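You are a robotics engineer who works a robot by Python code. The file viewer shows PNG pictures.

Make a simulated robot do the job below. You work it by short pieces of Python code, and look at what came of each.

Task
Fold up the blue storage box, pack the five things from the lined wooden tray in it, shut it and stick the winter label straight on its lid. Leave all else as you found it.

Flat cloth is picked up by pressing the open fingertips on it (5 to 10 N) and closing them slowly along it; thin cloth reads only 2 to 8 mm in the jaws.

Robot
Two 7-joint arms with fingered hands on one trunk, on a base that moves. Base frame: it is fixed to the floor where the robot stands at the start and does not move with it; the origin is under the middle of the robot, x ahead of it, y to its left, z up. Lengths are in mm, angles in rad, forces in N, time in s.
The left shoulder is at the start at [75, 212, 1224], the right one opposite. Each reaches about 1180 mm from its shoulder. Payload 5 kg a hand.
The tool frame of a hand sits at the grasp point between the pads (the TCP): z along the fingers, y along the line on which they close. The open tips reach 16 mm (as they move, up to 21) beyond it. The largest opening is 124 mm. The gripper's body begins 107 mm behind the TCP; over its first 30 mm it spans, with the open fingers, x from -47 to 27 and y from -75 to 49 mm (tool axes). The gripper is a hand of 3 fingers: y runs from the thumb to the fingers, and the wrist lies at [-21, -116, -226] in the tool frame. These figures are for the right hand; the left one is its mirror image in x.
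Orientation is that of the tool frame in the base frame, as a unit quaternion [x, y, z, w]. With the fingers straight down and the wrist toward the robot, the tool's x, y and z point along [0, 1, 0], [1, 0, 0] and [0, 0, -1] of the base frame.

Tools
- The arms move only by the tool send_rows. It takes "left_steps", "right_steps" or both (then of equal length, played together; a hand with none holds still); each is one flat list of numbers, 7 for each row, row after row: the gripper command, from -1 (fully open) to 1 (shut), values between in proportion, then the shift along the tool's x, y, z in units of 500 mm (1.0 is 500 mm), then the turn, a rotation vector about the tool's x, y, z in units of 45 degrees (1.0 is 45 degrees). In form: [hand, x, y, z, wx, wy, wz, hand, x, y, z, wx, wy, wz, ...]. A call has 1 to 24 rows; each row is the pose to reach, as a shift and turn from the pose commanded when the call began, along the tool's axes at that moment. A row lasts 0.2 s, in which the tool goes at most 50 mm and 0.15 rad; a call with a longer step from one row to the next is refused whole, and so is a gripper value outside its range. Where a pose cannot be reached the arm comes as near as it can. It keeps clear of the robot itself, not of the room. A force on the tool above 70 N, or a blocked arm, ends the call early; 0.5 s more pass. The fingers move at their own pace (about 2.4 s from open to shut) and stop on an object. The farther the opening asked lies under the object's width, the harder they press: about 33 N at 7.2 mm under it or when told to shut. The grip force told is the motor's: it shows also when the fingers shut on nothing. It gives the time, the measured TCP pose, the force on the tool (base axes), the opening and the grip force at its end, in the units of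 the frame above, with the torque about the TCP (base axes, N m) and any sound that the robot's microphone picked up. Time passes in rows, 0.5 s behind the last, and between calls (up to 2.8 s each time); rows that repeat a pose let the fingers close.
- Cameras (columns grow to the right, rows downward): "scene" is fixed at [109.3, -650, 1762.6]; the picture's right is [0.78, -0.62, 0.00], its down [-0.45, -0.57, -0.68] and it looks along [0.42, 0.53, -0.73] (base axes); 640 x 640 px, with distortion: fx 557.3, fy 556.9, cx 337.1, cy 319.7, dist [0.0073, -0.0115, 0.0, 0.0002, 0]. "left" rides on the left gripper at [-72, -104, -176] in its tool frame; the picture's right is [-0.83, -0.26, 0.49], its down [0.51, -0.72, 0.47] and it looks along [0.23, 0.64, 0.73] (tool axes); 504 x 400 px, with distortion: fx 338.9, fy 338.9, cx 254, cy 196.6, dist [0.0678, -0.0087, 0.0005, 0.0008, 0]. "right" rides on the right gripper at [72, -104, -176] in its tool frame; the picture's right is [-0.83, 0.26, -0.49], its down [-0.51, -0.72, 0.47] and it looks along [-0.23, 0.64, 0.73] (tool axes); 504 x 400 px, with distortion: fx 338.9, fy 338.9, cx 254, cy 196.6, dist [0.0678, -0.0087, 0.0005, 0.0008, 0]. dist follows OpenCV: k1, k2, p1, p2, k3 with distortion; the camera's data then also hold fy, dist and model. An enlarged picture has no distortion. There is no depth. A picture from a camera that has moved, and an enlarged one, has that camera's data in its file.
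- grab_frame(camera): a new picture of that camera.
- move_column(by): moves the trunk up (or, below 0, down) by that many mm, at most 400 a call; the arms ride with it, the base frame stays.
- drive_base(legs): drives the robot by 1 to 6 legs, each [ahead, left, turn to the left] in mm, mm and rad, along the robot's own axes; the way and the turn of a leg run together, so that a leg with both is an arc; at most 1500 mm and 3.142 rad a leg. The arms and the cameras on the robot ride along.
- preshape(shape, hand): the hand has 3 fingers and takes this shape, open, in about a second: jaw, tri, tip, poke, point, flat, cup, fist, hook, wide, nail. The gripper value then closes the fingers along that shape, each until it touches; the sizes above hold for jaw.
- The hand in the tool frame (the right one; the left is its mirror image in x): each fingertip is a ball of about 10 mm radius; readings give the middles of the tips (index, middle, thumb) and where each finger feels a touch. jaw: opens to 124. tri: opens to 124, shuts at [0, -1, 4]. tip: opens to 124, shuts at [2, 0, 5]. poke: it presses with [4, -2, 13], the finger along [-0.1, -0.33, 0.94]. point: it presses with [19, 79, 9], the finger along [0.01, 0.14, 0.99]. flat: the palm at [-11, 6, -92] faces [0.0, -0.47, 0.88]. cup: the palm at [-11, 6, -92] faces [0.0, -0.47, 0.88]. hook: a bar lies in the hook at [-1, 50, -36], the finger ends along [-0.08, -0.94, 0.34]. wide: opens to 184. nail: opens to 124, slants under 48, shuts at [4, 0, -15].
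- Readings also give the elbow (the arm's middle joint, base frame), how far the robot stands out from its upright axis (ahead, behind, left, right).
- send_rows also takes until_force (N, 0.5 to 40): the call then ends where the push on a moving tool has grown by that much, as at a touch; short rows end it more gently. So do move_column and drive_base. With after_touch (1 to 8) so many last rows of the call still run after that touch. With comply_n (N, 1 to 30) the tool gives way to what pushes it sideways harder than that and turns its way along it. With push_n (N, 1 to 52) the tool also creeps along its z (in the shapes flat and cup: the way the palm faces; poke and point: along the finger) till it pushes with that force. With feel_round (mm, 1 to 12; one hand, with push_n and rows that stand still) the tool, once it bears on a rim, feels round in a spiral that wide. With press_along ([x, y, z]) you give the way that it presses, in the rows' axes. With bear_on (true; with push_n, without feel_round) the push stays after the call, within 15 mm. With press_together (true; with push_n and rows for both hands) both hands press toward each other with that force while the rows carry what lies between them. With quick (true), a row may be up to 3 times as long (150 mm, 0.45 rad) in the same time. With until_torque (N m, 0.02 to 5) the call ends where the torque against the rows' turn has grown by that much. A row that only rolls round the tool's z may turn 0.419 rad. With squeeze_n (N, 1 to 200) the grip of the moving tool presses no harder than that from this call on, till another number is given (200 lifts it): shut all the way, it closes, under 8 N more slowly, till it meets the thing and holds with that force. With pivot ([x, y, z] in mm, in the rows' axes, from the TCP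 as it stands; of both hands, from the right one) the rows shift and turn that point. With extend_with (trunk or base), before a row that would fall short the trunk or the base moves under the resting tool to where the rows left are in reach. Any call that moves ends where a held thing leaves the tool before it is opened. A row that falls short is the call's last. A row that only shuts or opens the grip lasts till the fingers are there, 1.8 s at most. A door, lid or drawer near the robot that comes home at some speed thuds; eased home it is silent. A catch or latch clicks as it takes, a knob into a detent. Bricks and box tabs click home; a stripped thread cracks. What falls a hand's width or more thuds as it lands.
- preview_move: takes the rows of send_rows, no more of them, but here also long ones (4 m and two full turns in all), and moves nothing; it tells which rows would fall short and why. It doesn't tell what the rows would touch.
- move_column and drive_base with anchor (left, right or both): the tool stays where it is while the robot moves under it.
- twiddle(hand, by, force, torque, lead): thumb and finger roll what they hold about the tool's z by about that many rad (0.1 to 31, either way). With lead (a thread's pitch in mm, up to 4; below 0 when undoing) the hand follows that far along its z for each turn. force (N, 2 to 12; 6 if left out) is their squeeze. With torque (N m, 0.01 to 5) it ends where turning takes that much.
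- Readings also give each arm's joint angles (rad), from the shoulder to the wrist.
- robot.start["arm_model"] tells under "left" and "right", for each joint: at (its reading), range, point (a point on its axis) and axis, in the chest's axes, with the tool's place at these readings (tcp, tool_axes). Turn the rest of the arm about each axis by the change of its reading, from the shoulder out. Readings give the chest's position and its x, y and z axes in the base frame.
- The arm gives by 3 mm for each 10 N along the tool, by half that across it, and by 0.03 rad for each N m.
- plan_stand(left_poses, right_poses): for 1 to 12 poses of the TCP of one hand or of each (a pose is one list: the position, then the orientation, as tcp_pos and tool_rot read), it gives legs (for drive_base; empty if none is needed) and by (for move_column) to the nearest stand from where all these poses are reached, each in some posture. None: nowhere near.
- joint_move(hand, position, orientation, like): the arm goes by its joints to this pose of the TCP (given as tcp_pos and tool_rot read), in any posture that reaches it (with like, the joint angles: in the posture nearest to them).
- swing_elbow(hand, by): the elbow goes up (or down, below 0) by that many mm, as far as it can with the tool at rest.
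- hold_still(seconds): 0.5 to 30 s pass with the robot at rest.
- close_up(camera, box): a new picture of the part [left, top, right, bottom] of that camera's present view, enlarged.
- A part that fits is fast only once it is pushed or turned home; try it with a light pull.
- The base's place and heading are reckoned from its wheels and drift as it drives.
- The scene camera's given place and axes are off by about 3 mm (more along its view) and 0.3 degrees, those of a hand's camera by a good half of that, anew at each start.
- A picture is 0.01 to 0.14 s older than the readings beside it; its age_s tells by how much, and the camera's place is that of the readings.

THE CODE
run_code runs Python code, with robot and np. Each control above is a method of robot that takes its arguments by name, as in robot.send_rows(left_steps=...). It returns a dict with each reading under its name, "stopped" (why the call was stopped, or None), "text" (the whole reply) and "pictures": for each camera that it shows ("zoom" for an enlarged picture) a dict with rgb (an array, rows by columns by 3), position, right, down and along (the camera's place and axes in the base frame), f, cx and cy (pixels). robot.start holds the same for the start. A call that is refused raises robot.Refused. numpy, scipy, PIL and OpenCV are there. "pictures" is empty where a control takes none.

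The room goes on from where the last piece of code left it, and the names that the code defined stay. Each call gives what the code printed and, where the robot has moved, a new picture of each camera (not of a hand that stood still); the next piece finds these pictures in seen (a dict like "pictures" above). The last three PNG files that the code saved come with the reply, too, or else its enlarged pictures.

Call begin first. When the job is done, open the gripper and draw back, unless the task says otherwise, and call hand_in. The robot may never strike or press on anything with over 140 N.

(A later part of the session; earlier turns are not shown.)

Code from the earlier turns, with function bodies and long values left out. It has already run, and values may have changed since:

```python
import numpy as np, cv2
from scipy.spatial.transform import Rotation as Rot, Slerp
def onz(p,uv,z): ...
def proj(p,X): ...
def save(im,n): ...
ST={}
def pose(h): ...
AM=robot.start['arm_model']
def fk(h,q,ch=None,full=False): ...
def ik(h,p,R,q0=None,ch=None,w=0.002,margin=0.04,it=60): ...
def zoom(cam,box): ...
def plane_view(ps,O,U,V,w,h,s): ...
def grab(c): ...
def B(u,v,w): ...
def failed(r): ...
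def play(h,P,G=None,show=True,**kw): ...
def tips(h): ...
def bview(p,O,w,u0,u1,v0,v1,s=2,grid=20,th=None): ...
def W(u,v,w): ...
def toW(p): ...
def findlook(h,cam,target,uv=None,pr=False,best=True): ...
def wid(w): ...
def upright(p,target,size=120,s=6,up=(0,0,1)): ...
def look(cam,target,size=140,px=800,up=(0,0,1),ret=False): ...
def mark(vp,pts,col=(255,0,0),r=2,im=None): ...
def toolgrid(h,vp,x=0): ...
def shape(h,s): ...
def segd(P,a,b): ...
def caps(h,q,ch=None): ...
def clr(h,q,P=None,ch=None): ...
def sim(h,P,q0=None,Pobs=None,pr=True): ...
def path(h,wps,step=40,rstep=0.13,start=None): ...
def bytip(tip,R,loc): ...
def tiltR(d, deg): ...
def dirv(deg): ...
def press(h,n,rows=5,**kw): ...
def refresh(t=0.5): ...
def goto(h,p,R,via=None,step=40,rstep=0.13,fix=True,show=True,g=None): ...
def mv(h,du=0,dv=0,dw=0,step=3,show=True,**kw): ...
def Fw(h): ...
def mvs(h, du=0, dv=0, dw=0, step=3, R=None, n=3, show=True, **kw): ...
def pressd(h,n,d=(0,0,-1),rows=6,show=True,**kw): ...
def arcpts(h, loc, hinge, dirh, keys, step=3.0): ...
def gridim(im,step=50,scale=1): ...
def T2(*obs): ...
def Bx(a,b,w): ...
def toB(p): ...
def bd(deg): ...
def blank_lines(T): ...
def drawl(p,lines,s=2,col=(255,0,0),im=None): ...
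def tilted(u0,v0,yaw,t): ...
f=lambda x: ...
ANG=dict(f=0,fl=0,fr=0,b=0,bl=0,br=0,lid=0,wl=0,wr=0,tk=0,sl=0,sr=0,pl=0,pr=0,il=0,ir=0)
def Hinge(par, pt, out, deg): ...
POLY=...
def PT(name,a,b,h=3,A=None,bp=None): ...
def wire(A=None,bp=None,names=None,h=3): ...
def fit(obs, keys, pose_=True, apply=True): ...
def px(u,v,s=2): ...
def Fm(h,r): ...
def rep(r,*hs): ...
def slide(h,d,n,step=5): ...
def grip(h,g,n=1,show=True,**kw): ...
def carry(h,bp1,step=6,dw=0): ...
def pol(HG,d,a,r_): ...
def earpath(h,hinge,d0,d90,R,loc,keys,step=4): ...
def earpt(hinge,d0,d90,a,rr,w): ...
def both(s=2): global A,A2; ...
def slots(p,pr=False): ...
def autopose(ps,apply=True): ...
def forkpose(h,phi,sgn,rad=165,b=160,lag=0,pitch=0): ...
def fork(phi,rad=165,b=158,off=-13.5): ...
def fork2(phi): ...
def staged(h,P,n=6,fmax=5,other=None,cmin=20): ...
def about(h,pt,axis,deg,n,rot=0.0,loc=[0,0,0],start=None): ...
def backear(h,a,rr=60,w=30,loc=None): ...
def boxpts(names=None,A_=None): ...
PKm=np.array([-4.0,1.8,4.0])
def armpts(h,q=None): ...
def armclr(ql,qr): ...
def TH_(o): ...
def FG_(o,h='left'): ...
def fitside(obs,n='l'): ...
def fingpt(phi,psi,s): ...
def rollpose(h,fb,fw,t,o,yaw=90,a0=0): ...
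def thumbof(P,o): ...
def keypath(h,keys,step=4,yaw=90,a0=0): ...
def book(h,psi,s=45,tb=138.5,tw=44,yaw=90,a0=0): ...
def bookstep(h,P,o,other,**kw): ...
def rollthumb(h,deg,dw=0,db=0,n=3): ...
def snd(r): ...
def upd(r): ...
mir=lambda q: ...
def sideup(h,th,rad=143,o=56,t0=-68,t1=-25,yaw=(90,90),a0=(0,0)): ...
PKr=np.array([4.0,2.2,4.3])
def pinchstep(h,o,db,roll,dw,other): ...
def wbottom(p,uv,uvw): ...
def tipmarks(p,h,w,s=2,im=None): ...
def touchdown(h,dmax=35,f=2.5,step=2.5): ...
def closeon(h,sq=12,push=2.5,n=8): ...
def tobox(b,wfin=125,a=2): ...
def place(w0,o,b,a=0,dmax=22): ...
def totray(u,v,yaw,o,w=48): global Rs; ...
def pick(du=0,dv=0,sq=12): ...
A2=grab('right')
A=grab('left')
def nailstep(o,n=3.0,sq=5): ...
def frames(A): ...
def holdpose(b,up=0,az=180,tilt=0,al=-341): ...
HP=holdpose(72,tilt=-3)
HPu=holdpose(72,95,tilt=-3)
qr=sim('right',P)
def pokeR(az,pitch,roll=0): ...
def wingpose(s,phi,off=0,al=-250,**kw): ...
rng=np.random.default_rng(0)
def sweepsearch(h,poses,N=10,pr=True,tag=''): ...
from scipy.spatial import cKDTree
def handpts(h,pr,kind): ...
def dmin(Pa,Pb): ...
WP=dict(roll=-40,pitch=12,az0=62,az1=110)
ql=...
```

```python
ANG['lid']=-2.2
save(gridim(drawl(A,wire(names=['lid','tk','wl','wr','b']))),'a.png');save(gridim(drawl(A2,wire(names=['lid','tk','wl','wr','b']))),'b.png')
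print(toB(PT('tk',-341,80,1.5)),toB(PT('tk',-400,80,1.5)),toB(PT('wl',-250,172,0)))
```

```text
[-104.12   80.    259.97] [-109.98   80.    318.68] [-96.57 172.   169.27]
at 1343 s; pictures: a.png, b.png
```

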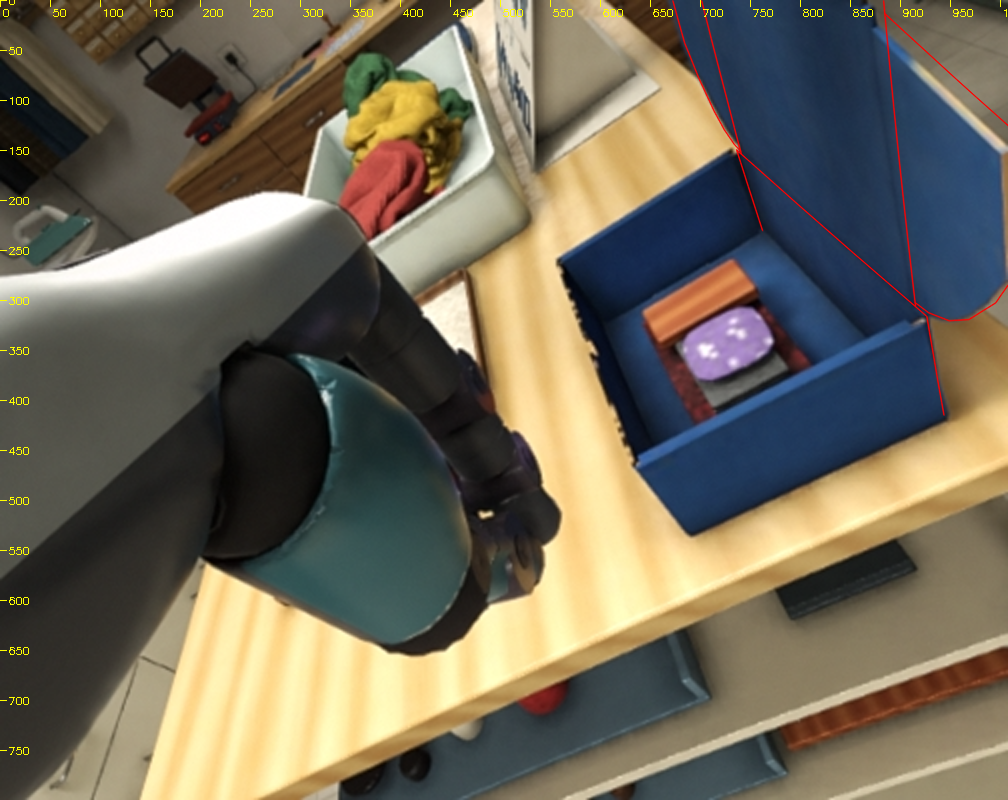

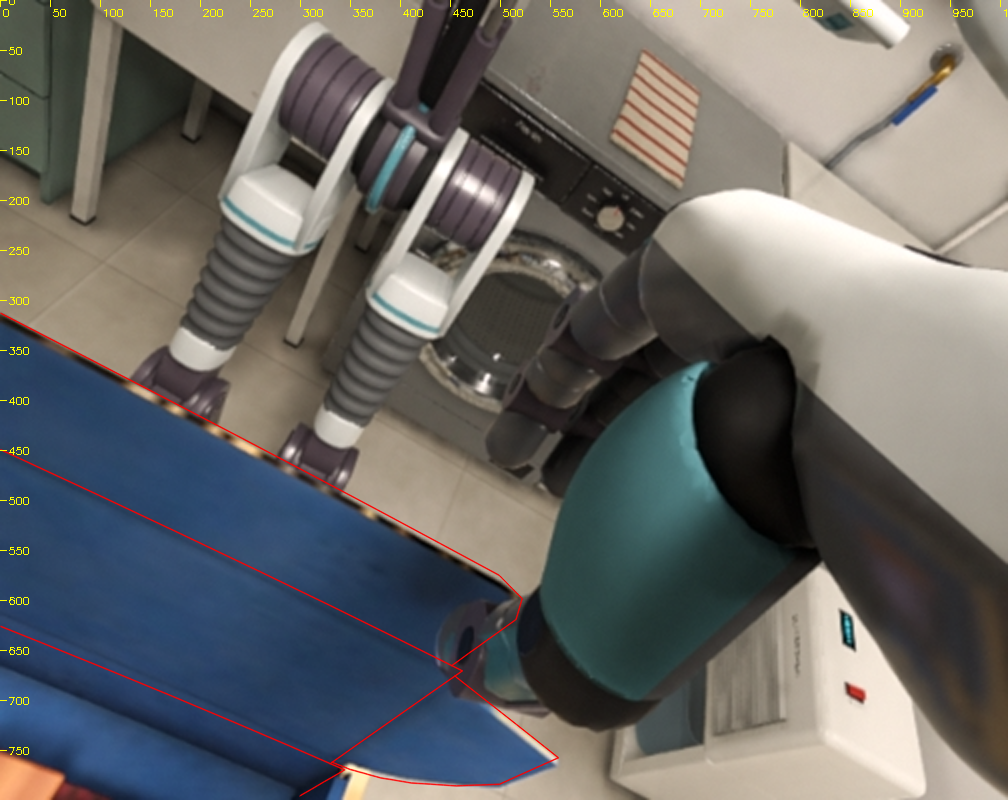

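```python
ANG['lid']=-0.6
LIDP=boxpts(['lid','tk','wl','wr']);BOXP=boxpts()
def jpath(h,qs,dq=0.06):
    P=[];Q=[]
    for a,b in zip(qs[:-1],qs[1:]):
        n=int(np.ceil(np.abs(b-a).max()/dq))
        for t in np.arange(1,n+1)/n: q=a+(b-a)*t;Q.append(q);P.append(fk(h,q))
    return P,Q
def thin(h,P,step=40,rstep=0.125):
    out=[];c=pose(h);prev_=None
    for x in P:
        if prev_ is not None and (np.linalg.norm(x[0]-c[0])>step or Rot.from_matrix(c[1].T@x[1]).magnitude()>rstep): out.append(prev_);c=prev_
        prev_=x
    return out+[P[-1]]
q0=np.array(ST['left_joint angles'])
w0=wingpose(1,0,20);w0o=(w0[0]+B(0,90,30),w0[1])
q1,e,a=ik('left',*w0o,np.array([1.44,1.55,-1.82,2.21,2.25,-0.72,2.52]));print(q0,q1,e)
qm=(q0+q1)/2;pm,Rm=fk('left',qm);print(toB(pm))
P,Q=jpath('left',[q0,q1],0.02)
for i in range(0,len(P),16):
    hp=handpts('left',P[i],'poke');print(i,toB(P[i][0]).round(),dmin(hp,BOXP),(hp[:,2].min()-800).round(),armclr(Q[i],ST['right_joint angles']),fk('left',Q[i],full=True)[2][3].round())
print(len(thin('left',P)))
```

```text
[ 1.47  1.16 -1.39  1.59  2.27 -1.15 -1.35] [ 1.47  1.68 -1.77  2.12  2.37 -0.93  2.37] 0.09371847403760321
[-49.41 251.28 244.76]
0 [ 98. 261. 235.] 177.4 238.0 (210, 'hand', 'wrist') [ 225. 1265. 1289.]
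16 [ 62. 265. 233.] 158.4 230.0 (218, 'hand', 'wrist') [ 205. 1272. 1294.]
32 [ 30. 264. 233.] 138.3 229.0 (230, 'hand', 'wrist') [ 185. 1278. 1299.]
48 [  2. 262. 236.] 122.3 222.0 (235, 'cam', 'wrist') [ 165. 1284. 1305.]
64 [-21. 258. 240.] 112.1 212.0 (228, 'cam', 'wrist') [ 145. 1289. 1310.]
80 [-39. 254. 243.] 104.4 203.0 (230, 'cam', 'wrist') [ 124. 1292. 1316.]
96 [-53. 251. 245.] 95.3 196.0 (242, 'cam', 'wrist') [ 103. 1295. 1322.]
112 [-64. 250. 244.] 86.4 190.0 (264, 'cam', 'wrist') [  82. 1297. 1327.]
128 [-74. 251. 240.] 81.4 185.0 (293, 'upper', 'upper') [  61. 1297. 1333.]
144 [-84. 254. 232.] 80.9 182.0 (293, 'upper', 'upper') [  40. 1297. 1339.]
160 [-97. 260. 222.] 85.3 167.0 (293, 'upper', 'upper') [  19. 1296. 1345.]
176 [-114.  267.  210.] 92.3 157.0 (293, 'upper', 'upper') [  -2. 1293. 1351.]
37
at 1343 s; pictures: none, as the robot has not moved
```

```python
S=grab('scene')
for p in [(0,1360,0),(225,1360,0),(0,1360,800),(225,1330,1289),(600,1360,0),(0,1800,0)]: print(p,proj(S,np.array(p,float)))
z=zoom('scene',[0,0,300,300])
for uv in [(8,262),(0,200),(60,225),(110,205)]: print(uv,onz(S,uv,0).round())
```

```text
(0, 1360, 0) [[ 16.53 342.56]]
(225, 1360, 0) [[ 69.95 318.05]]
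(0, 1360, 800) [[-91.27 175.23]]
(225, 1330, 1289) [[-97.21 -11.43]]
(600, 1360, 0) [[150.25 281.24]]
(0, 1800, 0) [[-13.55 285.27]]
(8, 262) [ 127. 1905.    0.]
(0, 200) [ 247. 2454.    0.]
(60, 225) [ 423. 2036.    0.]
(110, 205) [ 694. 2043.    0.]
at 1343 s; pictures: 1257_zoom.png
```

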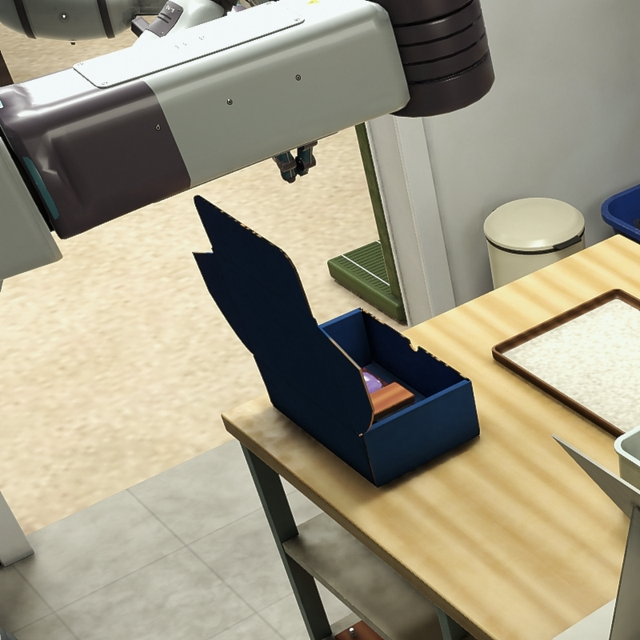

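```python
r=shape('left','poke')
P,Q=jpath('left',[np.array(ST['left_joint angles']),q1],0.02)
PP=thin('left',P)
r=play('left',PP+[PP[-1]]*2,show=False);rep(r,'left');print(ST['left_joint angles'])
r=goto('left',*w0o);print(ST['left_joint angles'])
both()
```

```text
left tcp [-123.9  269.7  201.5] tips [[-119.4, 268.6, 196.7], [-154.3, 313.2, 224.7], [-139.0, 317.6, 210.8]] F [ 0.6 -0.4  0.2] w 0.2 clr (778, 'upper')
[1.37, 1.681, -1.674, 2.119, 2.379, -0.922, 2.363]
left tcp [-125.6  269.2  203. ] tips [[-121.1, 268.0, 198.2], [-155.8, 312.9, 226.1], [-140.5, 317.2, 212.2]] F [0.1 0.3 0.2] w 0.2 clr (779, 'upper')
[1.37, 1.682, -1.67, 2.119, 2.388, -0.93, 2.365]
at 1355 s; pictures: scene, left, a.png, b.png
```

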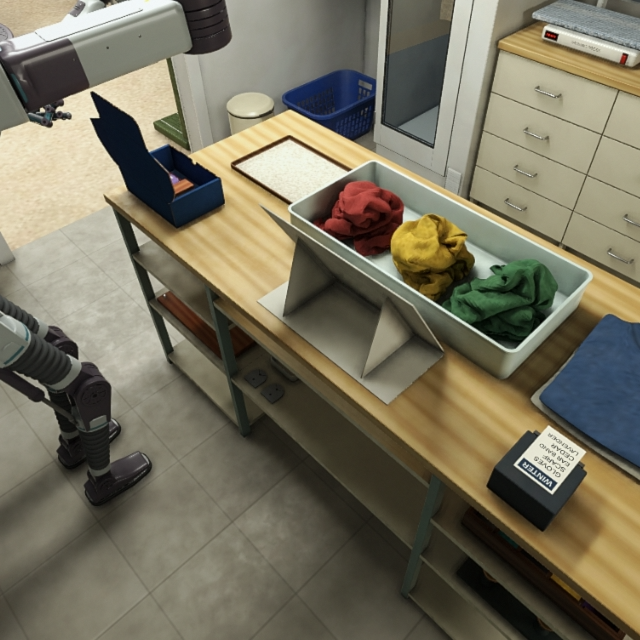

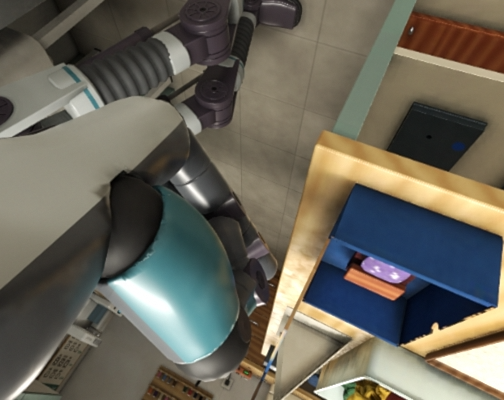

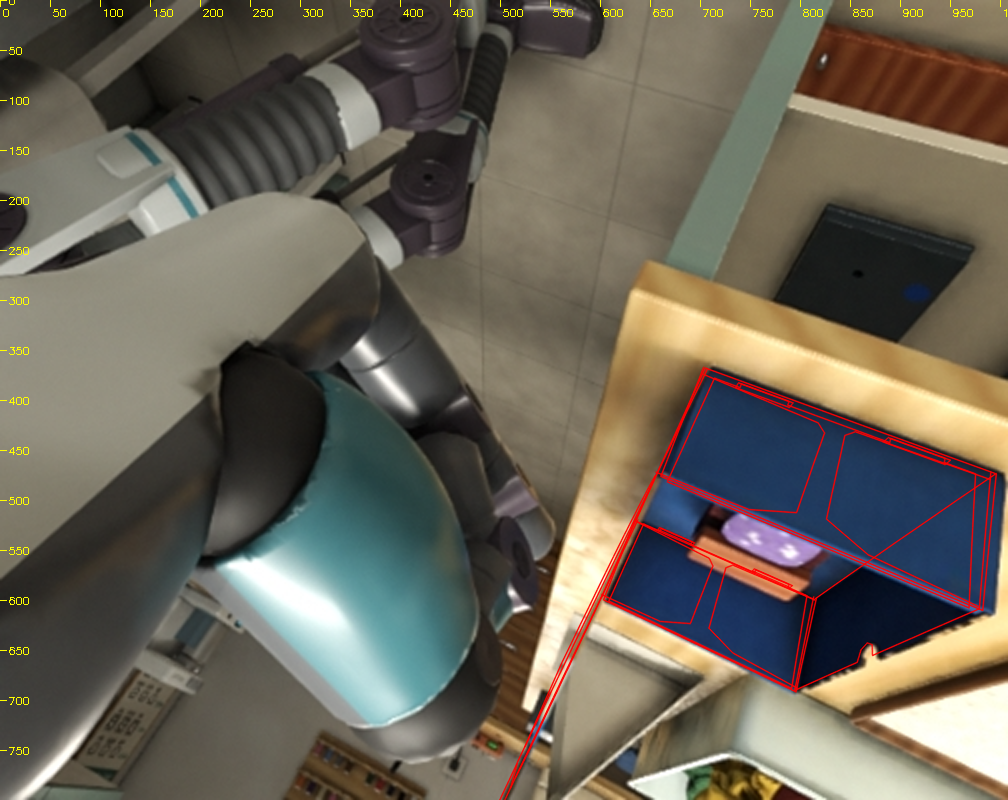

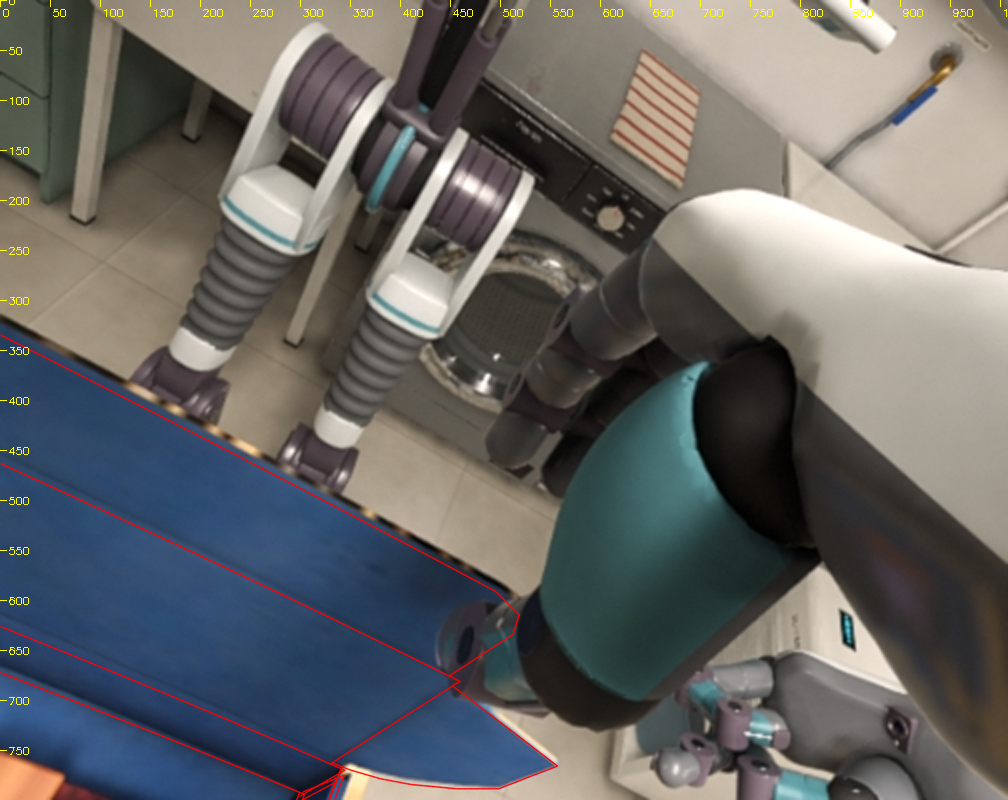

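```python
HP=holdpose(72,tilt=-4);HPu=holdpose(72,80,tilt=-4)
P=path('right',[HPu,HP],step=8)
r,ok=staged('right',P,n=6,fmax=2.5)
if ok:
    r=goto('right',*HP)
    r=grip('right',wid(14),n=2,squeeze_n=30)
both()
```

```text
6 / 13 F [ 0.3  0.1 -0.6] []  273
12 / 13 F [0.2 0.2 0. ] []  253
13 / 13 F [-0.2  0.2 -0.2] []  251
right tcp [-102.    72.6  264.2] tips [[-136.4, 62.4, 261.1], [-137.9, 87.8, 261.1], [-67.2, 73.2, 258.4]] F [0.4 0.  0. ] w 49.0 clr (252, 'upper')
right tcp [-102.    72.6  264.2] tips [[-117.9, 63.0, 260.2], [-118.7, 88.5, 260.6], [-85.3, 72.2, 258.7]] F [-0.1 -0.1  0. ] w 12.4 clr (252, 'upper')
  gf 0.1
at 1363 s; pictures: scene, right, a.png, b.png
```

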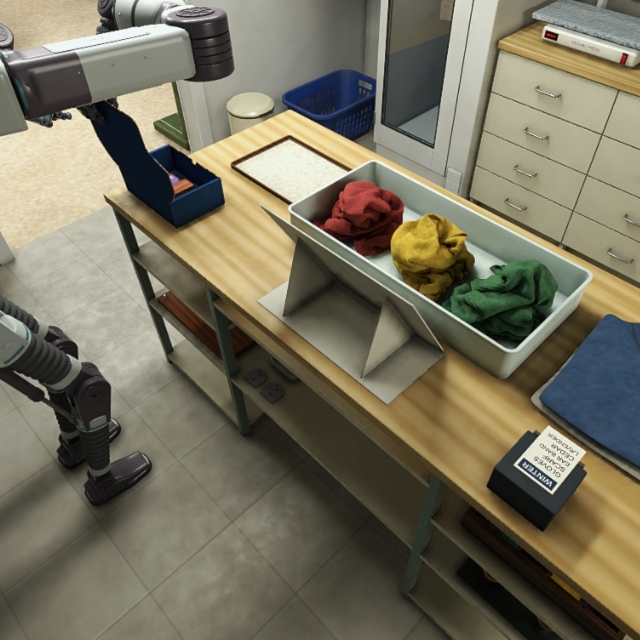

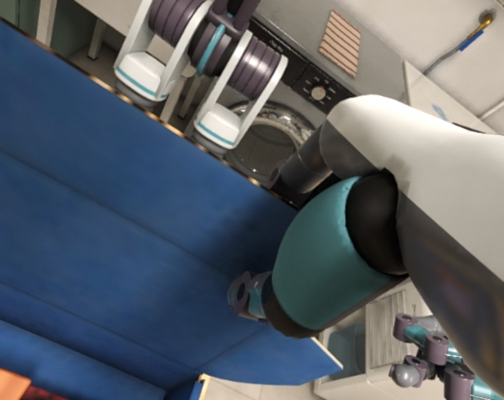

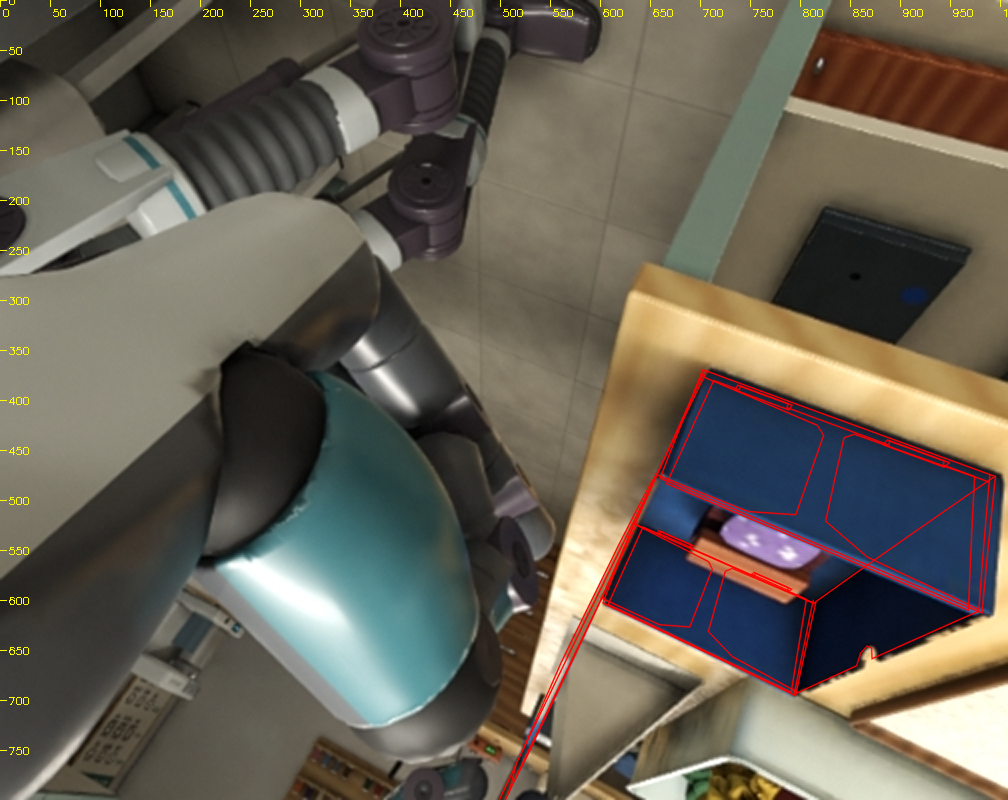

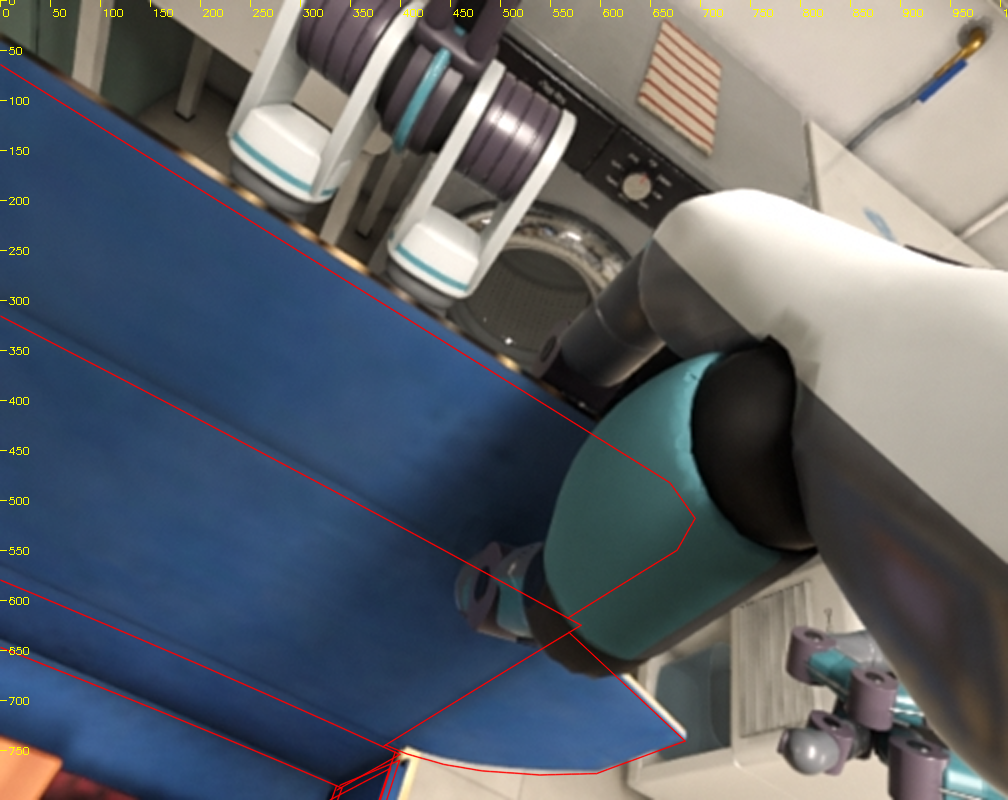

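```python
r=grip('right',1.0,n=4,squeeze_n=30)
r=pressd('right',4,rows=8,bear_on=True)
print(r['right_torque'])
P=path('left',[(w0[0]+B(0,35,0),w0[1]),w0],step=15)
r,ok=staged('left',P,n=8,fmax=2,other='right')
r=goto('left',*wingpose(1,0,6))
both()
```

```text
> right_touch: [[12.2, 0.5, 4.5], [-14.5, 0.3, 3.4], [1.7, -2.1, 3.7]]
right tcp [-101.9   72.6  263.8] tips [[-108.7, 60.5, 259.5], [-110.6, 87.2, 260.3], [-92.9, 70.9, 260.3]] F [-0.  -0.   0.2] w 0.0 clr (252, 'upper')
  gf 30.0
  > right_touch: [[7.2, 1.8, 4.0], [-16.0, 0.8, 3.5], [-0.2, -1.7, 3.4]]
right tcp [-101.2   71.5  263.6] tips [[-109.1, 63.5, 259.6], [-109.5, 87.4, 260.4], [-93.0, 71.4, 260.4]] F [-0.2 -0.4  3.3] w 0.0 clr (251, 'upper')
[-0.02, -0.01, 0.0]
8 / 8 F [ 0.1 -0.2  0.8] [] [-0.3  0.   5. ] 752
  > right_touch: [[10.0, 2.0, 3.8], [-16.1, 0.5, 2.8], [0.5, -1.6, 4.3]]
left tcp [-113.8  178.9  170.8] tips [[-109.3, 177.7, 166.0], [-144.2, 222.3, 194.1], [-128.8, 226.8, 180.2]] F [ 0.2  0.3 -0.2] w 0.2 clr (749, 'hand')
at 1372 s; pictures: scene, right, left, a.png, b.png
```

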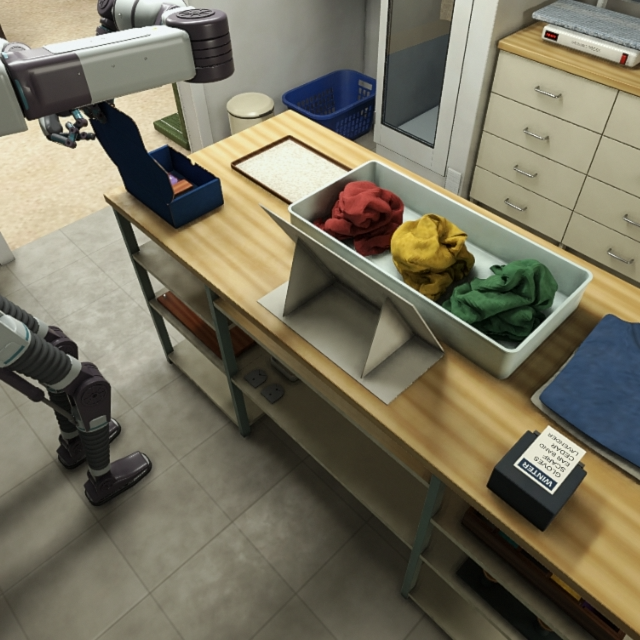

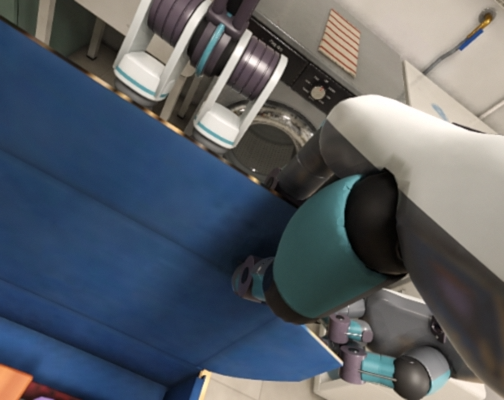

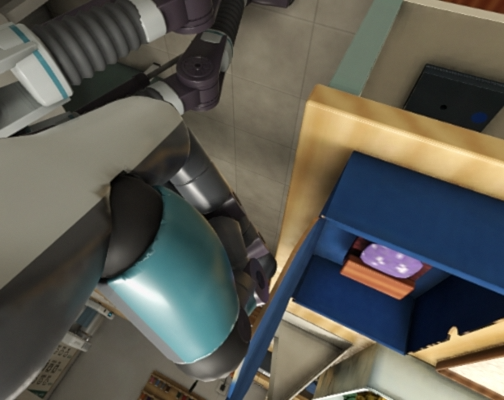

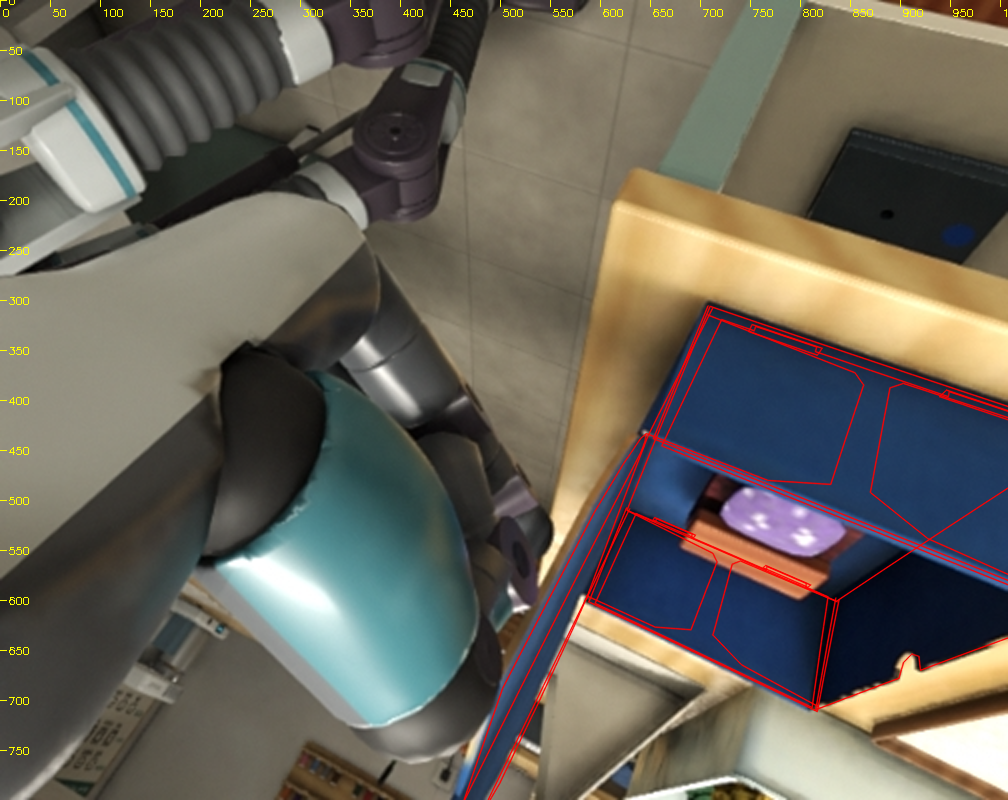

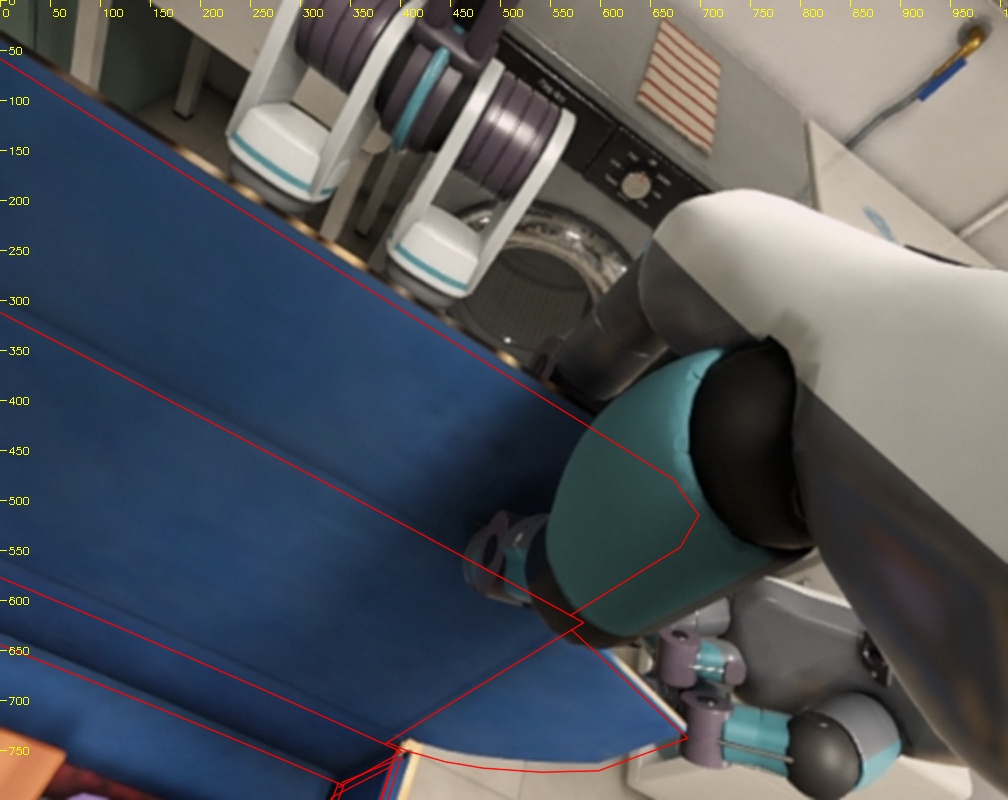

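```python
def sweep(s,p0,p1,dp=4,seg=5,fmax=7):
    h='left' if s>0 else 'right';o='right' if s>0 else 'left'
    ph=np.linspace(p0,p1,int(np.ceil(abs(p1-p0)/dp))+1)[1:]
    for i in range(0,len(ph),seg):
        P=[wingpose(s,x) for x in ph[i:i+seg]]
        r=play(h,P+[P[-1]]*2,show=False);F=Fm(h,r)
        print(round(ph[i:i+seg][-1]),'F',F.round(1),'hold',Fm(o,r).round(1),r[o+'_torque'],r.get(h+'_touch'),'clr',clr(h,ST[h+'_joint angles'])[0])
        if failed(r) or np.linalg.norm(F)>fmax: print('halt',r['stopped']);return r
    return r
r=sweep(1,-4,60)
ANG['wl']=60;both()
```

```text
16 F [-1.6  0.4  0.4] hold [ 0.3 -0.3  4.5] [0.01, -0.02, -0.07] [[-8.4, -4.0, 9.5], None, None] clr 752
36 F [-1.9  1.6  0.2] hold [ 0.8 -0.9  3.8] [-0.01, -0.06, -0.13] [[-6.8, -3.8, 10.1], None, None] clr 746
56 F [-1.5  1.9  0.9] hold [ 1.  -0.9  4.2] [-0.06, -0.02, -0.12] [[-6.6, -2.6, 11.1], None, None] clr 737
60 F [-0.2  2.2 -0.1] hold [ 0.8 -0.8  4. ] [-0.02, -0.06, -0.13] [[-5.8, -0.1, 11.2], None, None] clr 734
at 1378 s; pictures: scene, left, a.png, b.png
```

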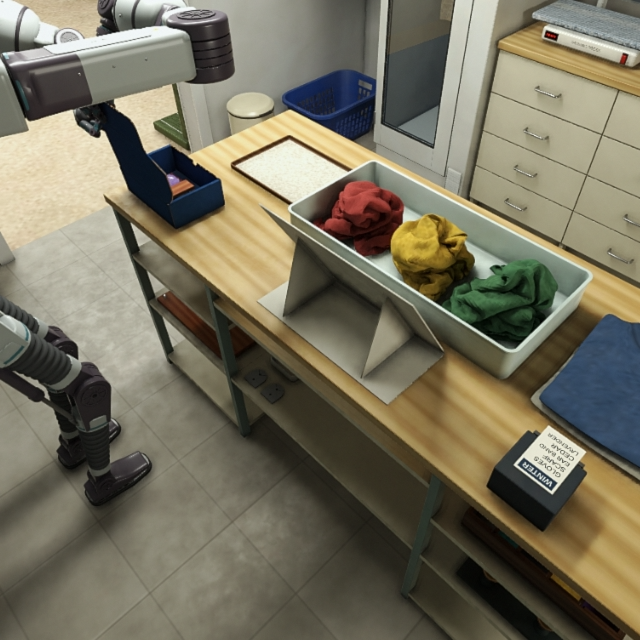

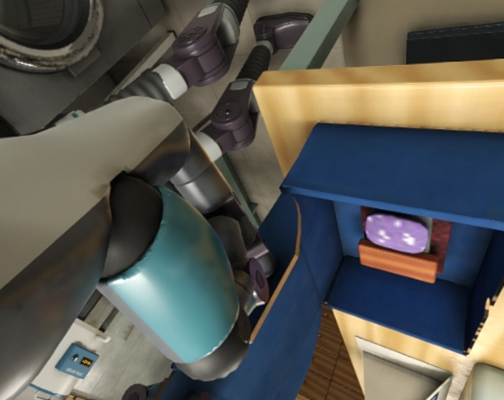

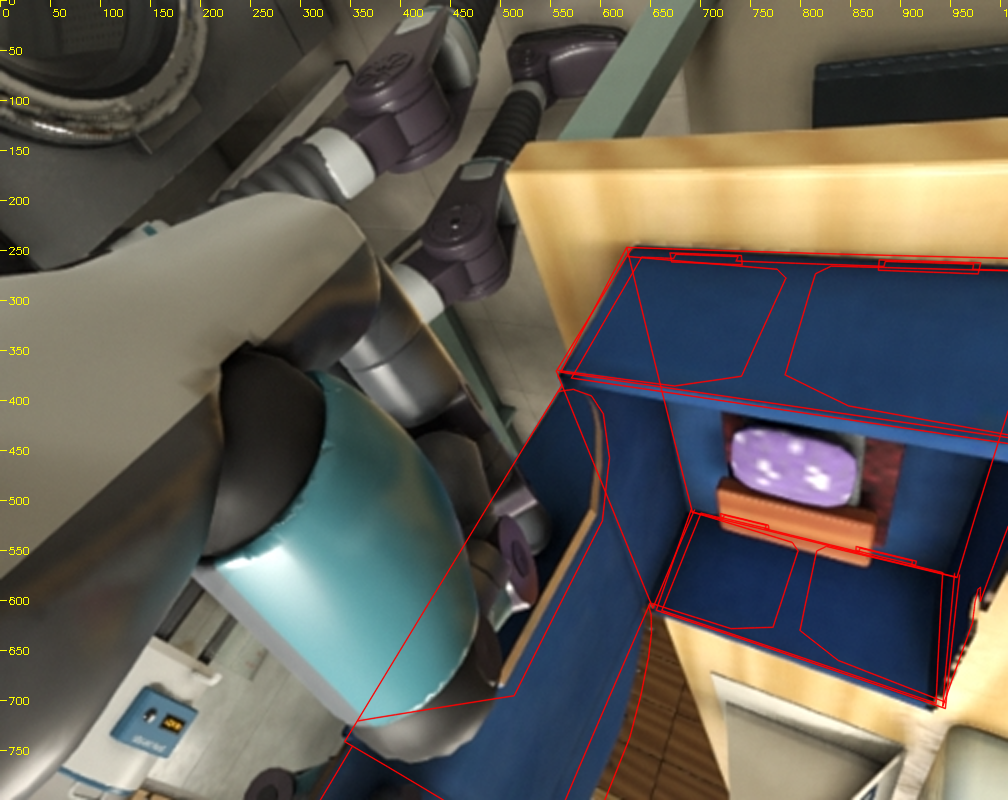

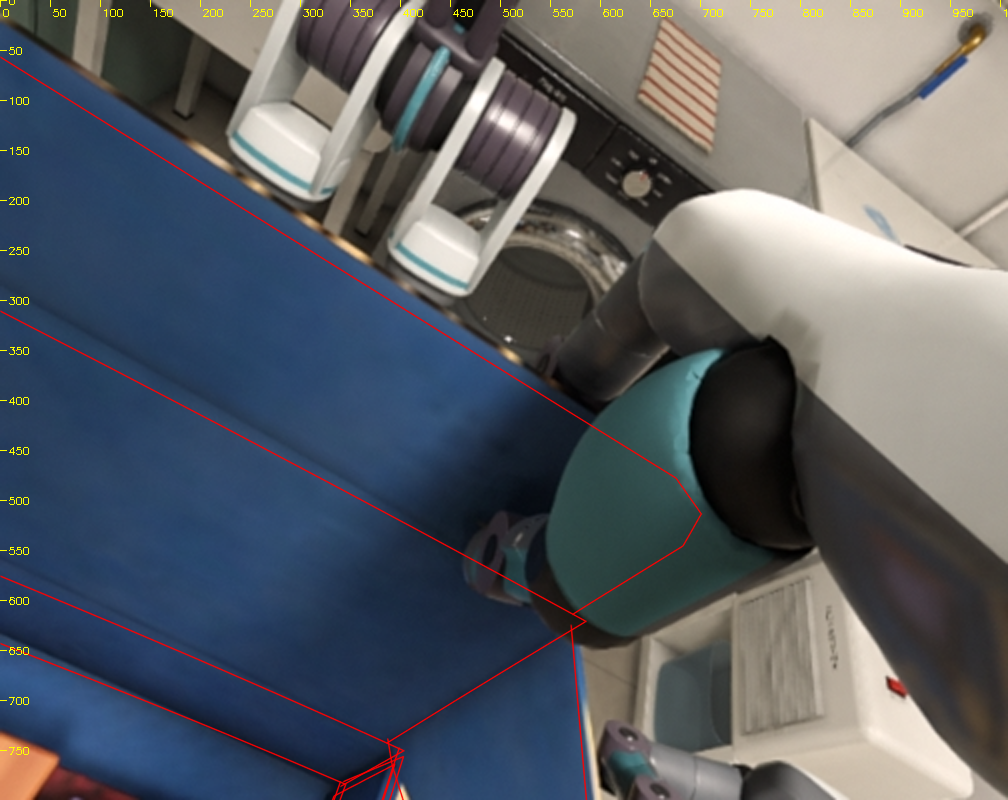

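```python
r=sweep(1,60,125)
ANG['wl']=125;both()
```

```text
79 F [0.3 1.8 0.1] hold [ 0.  -1.2  4.2] [-0.03, -0.03, -0.1] [[-4.8, 3.6, 13.2], None, None] clr 717
98 F [ 0.1  1.8 -0.1] hold [ 0.2 -0.6  4. ] [-0.04, -0.04, -0.1] [[-4.3, 7.0, 14.2], None, None] clr 702
117 F [ 1.4  1.9 -0.2] hold [-0.7 -0.9  4.2] [0.0, -0.03, -0.1] [[4.3, 8.4, 12.6], None, None] clr 683
125 F [0.6 2.7 0.5] hold [-0.3 -2.   5. ] [0.0, -0.03, -0.08] [[3.3, 7.8, 13.2], None, None] clr 677
at 1384 s; pictures: scene, left, a.png, b.png
```

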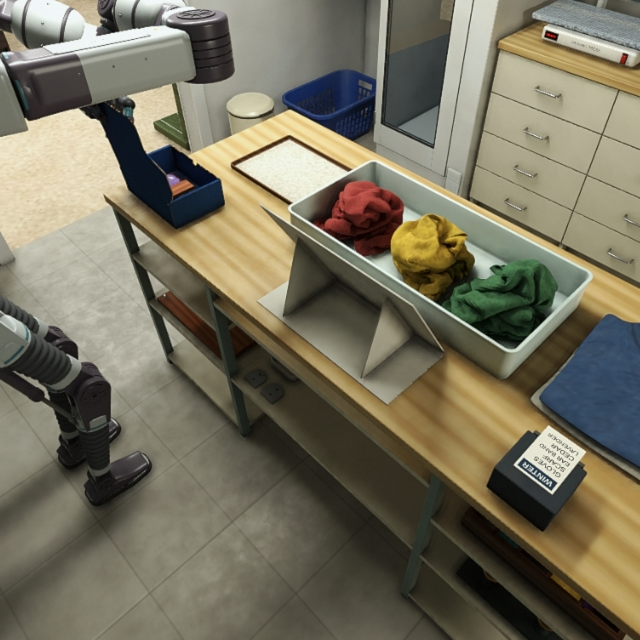

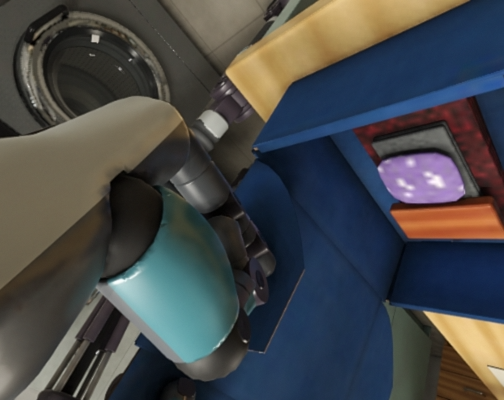

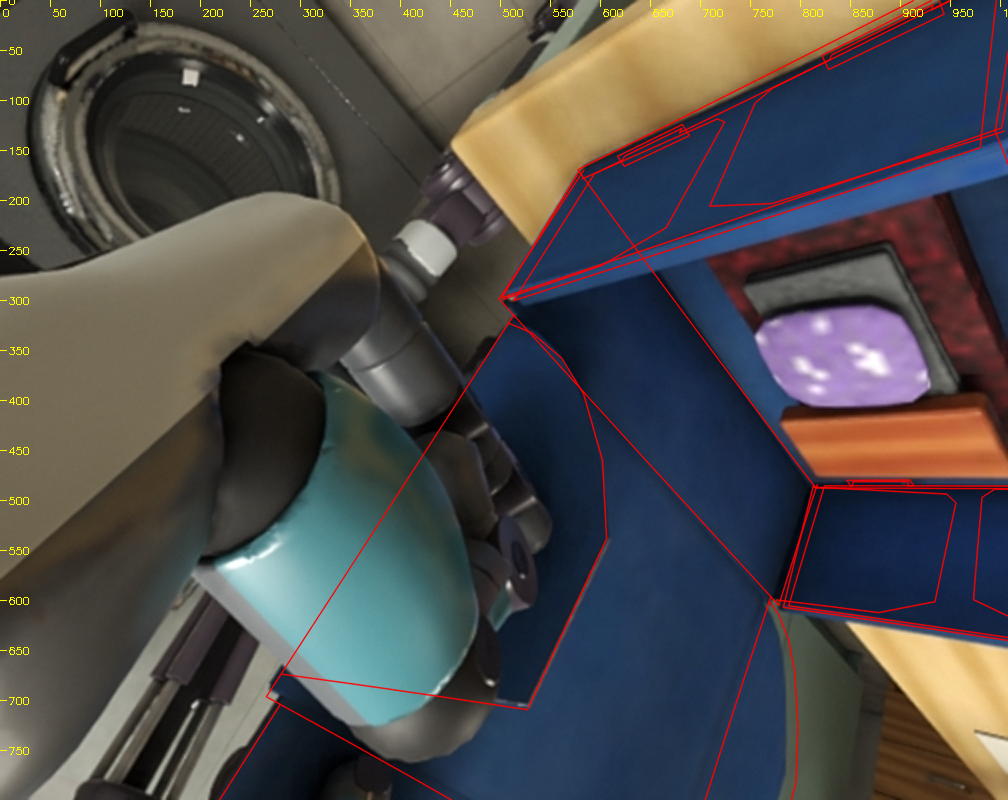

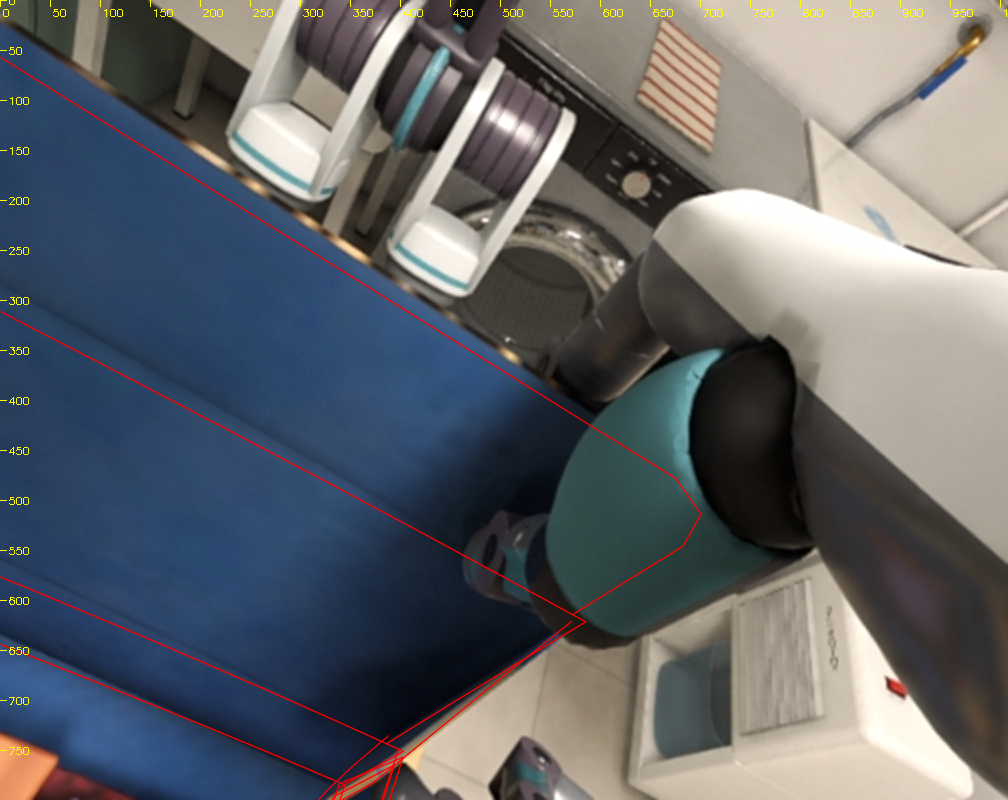

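```python
r=sweep(1,125,133,dp=2,seg=2,fmax=5)
r=sweep(1,133,78,dp=5,seg=4)
ANG['wl']=92;both()
```

```text
129 F [ 1.6  1.8 -0.5] hold [-0.7 -0.7  4.1] [0.0, -0.03, -0.07] [[3.2, 8.5, 14.3], None, None] clr 672
133 F [1.  2.6 1.3] hold [-0.5 -0.8  4.5] [0.01, -0.07, -0.09] [[3.7, 8.3, 13.7], None, None] clr 669
113 F [0.5 0.5 0.4] hold [-0.3 -0.7  4.4] [0.01, -0.04, -0.09] [[4.1, 8.1, 14.2], None, None] clr 689
93 F [ 0.2 -0.1 -0.2] hold [ 0.  -0.7  3.8] [0.01, -0.01, -0.08] None clr 706
78 F [-0.1 -0.2 -0.1] hold [ 0.  -0.2  4.4] [0.02, -0.07, -0.06] None clr 721
at 1391 s; pictures: scene, left, a.png, b.png
```

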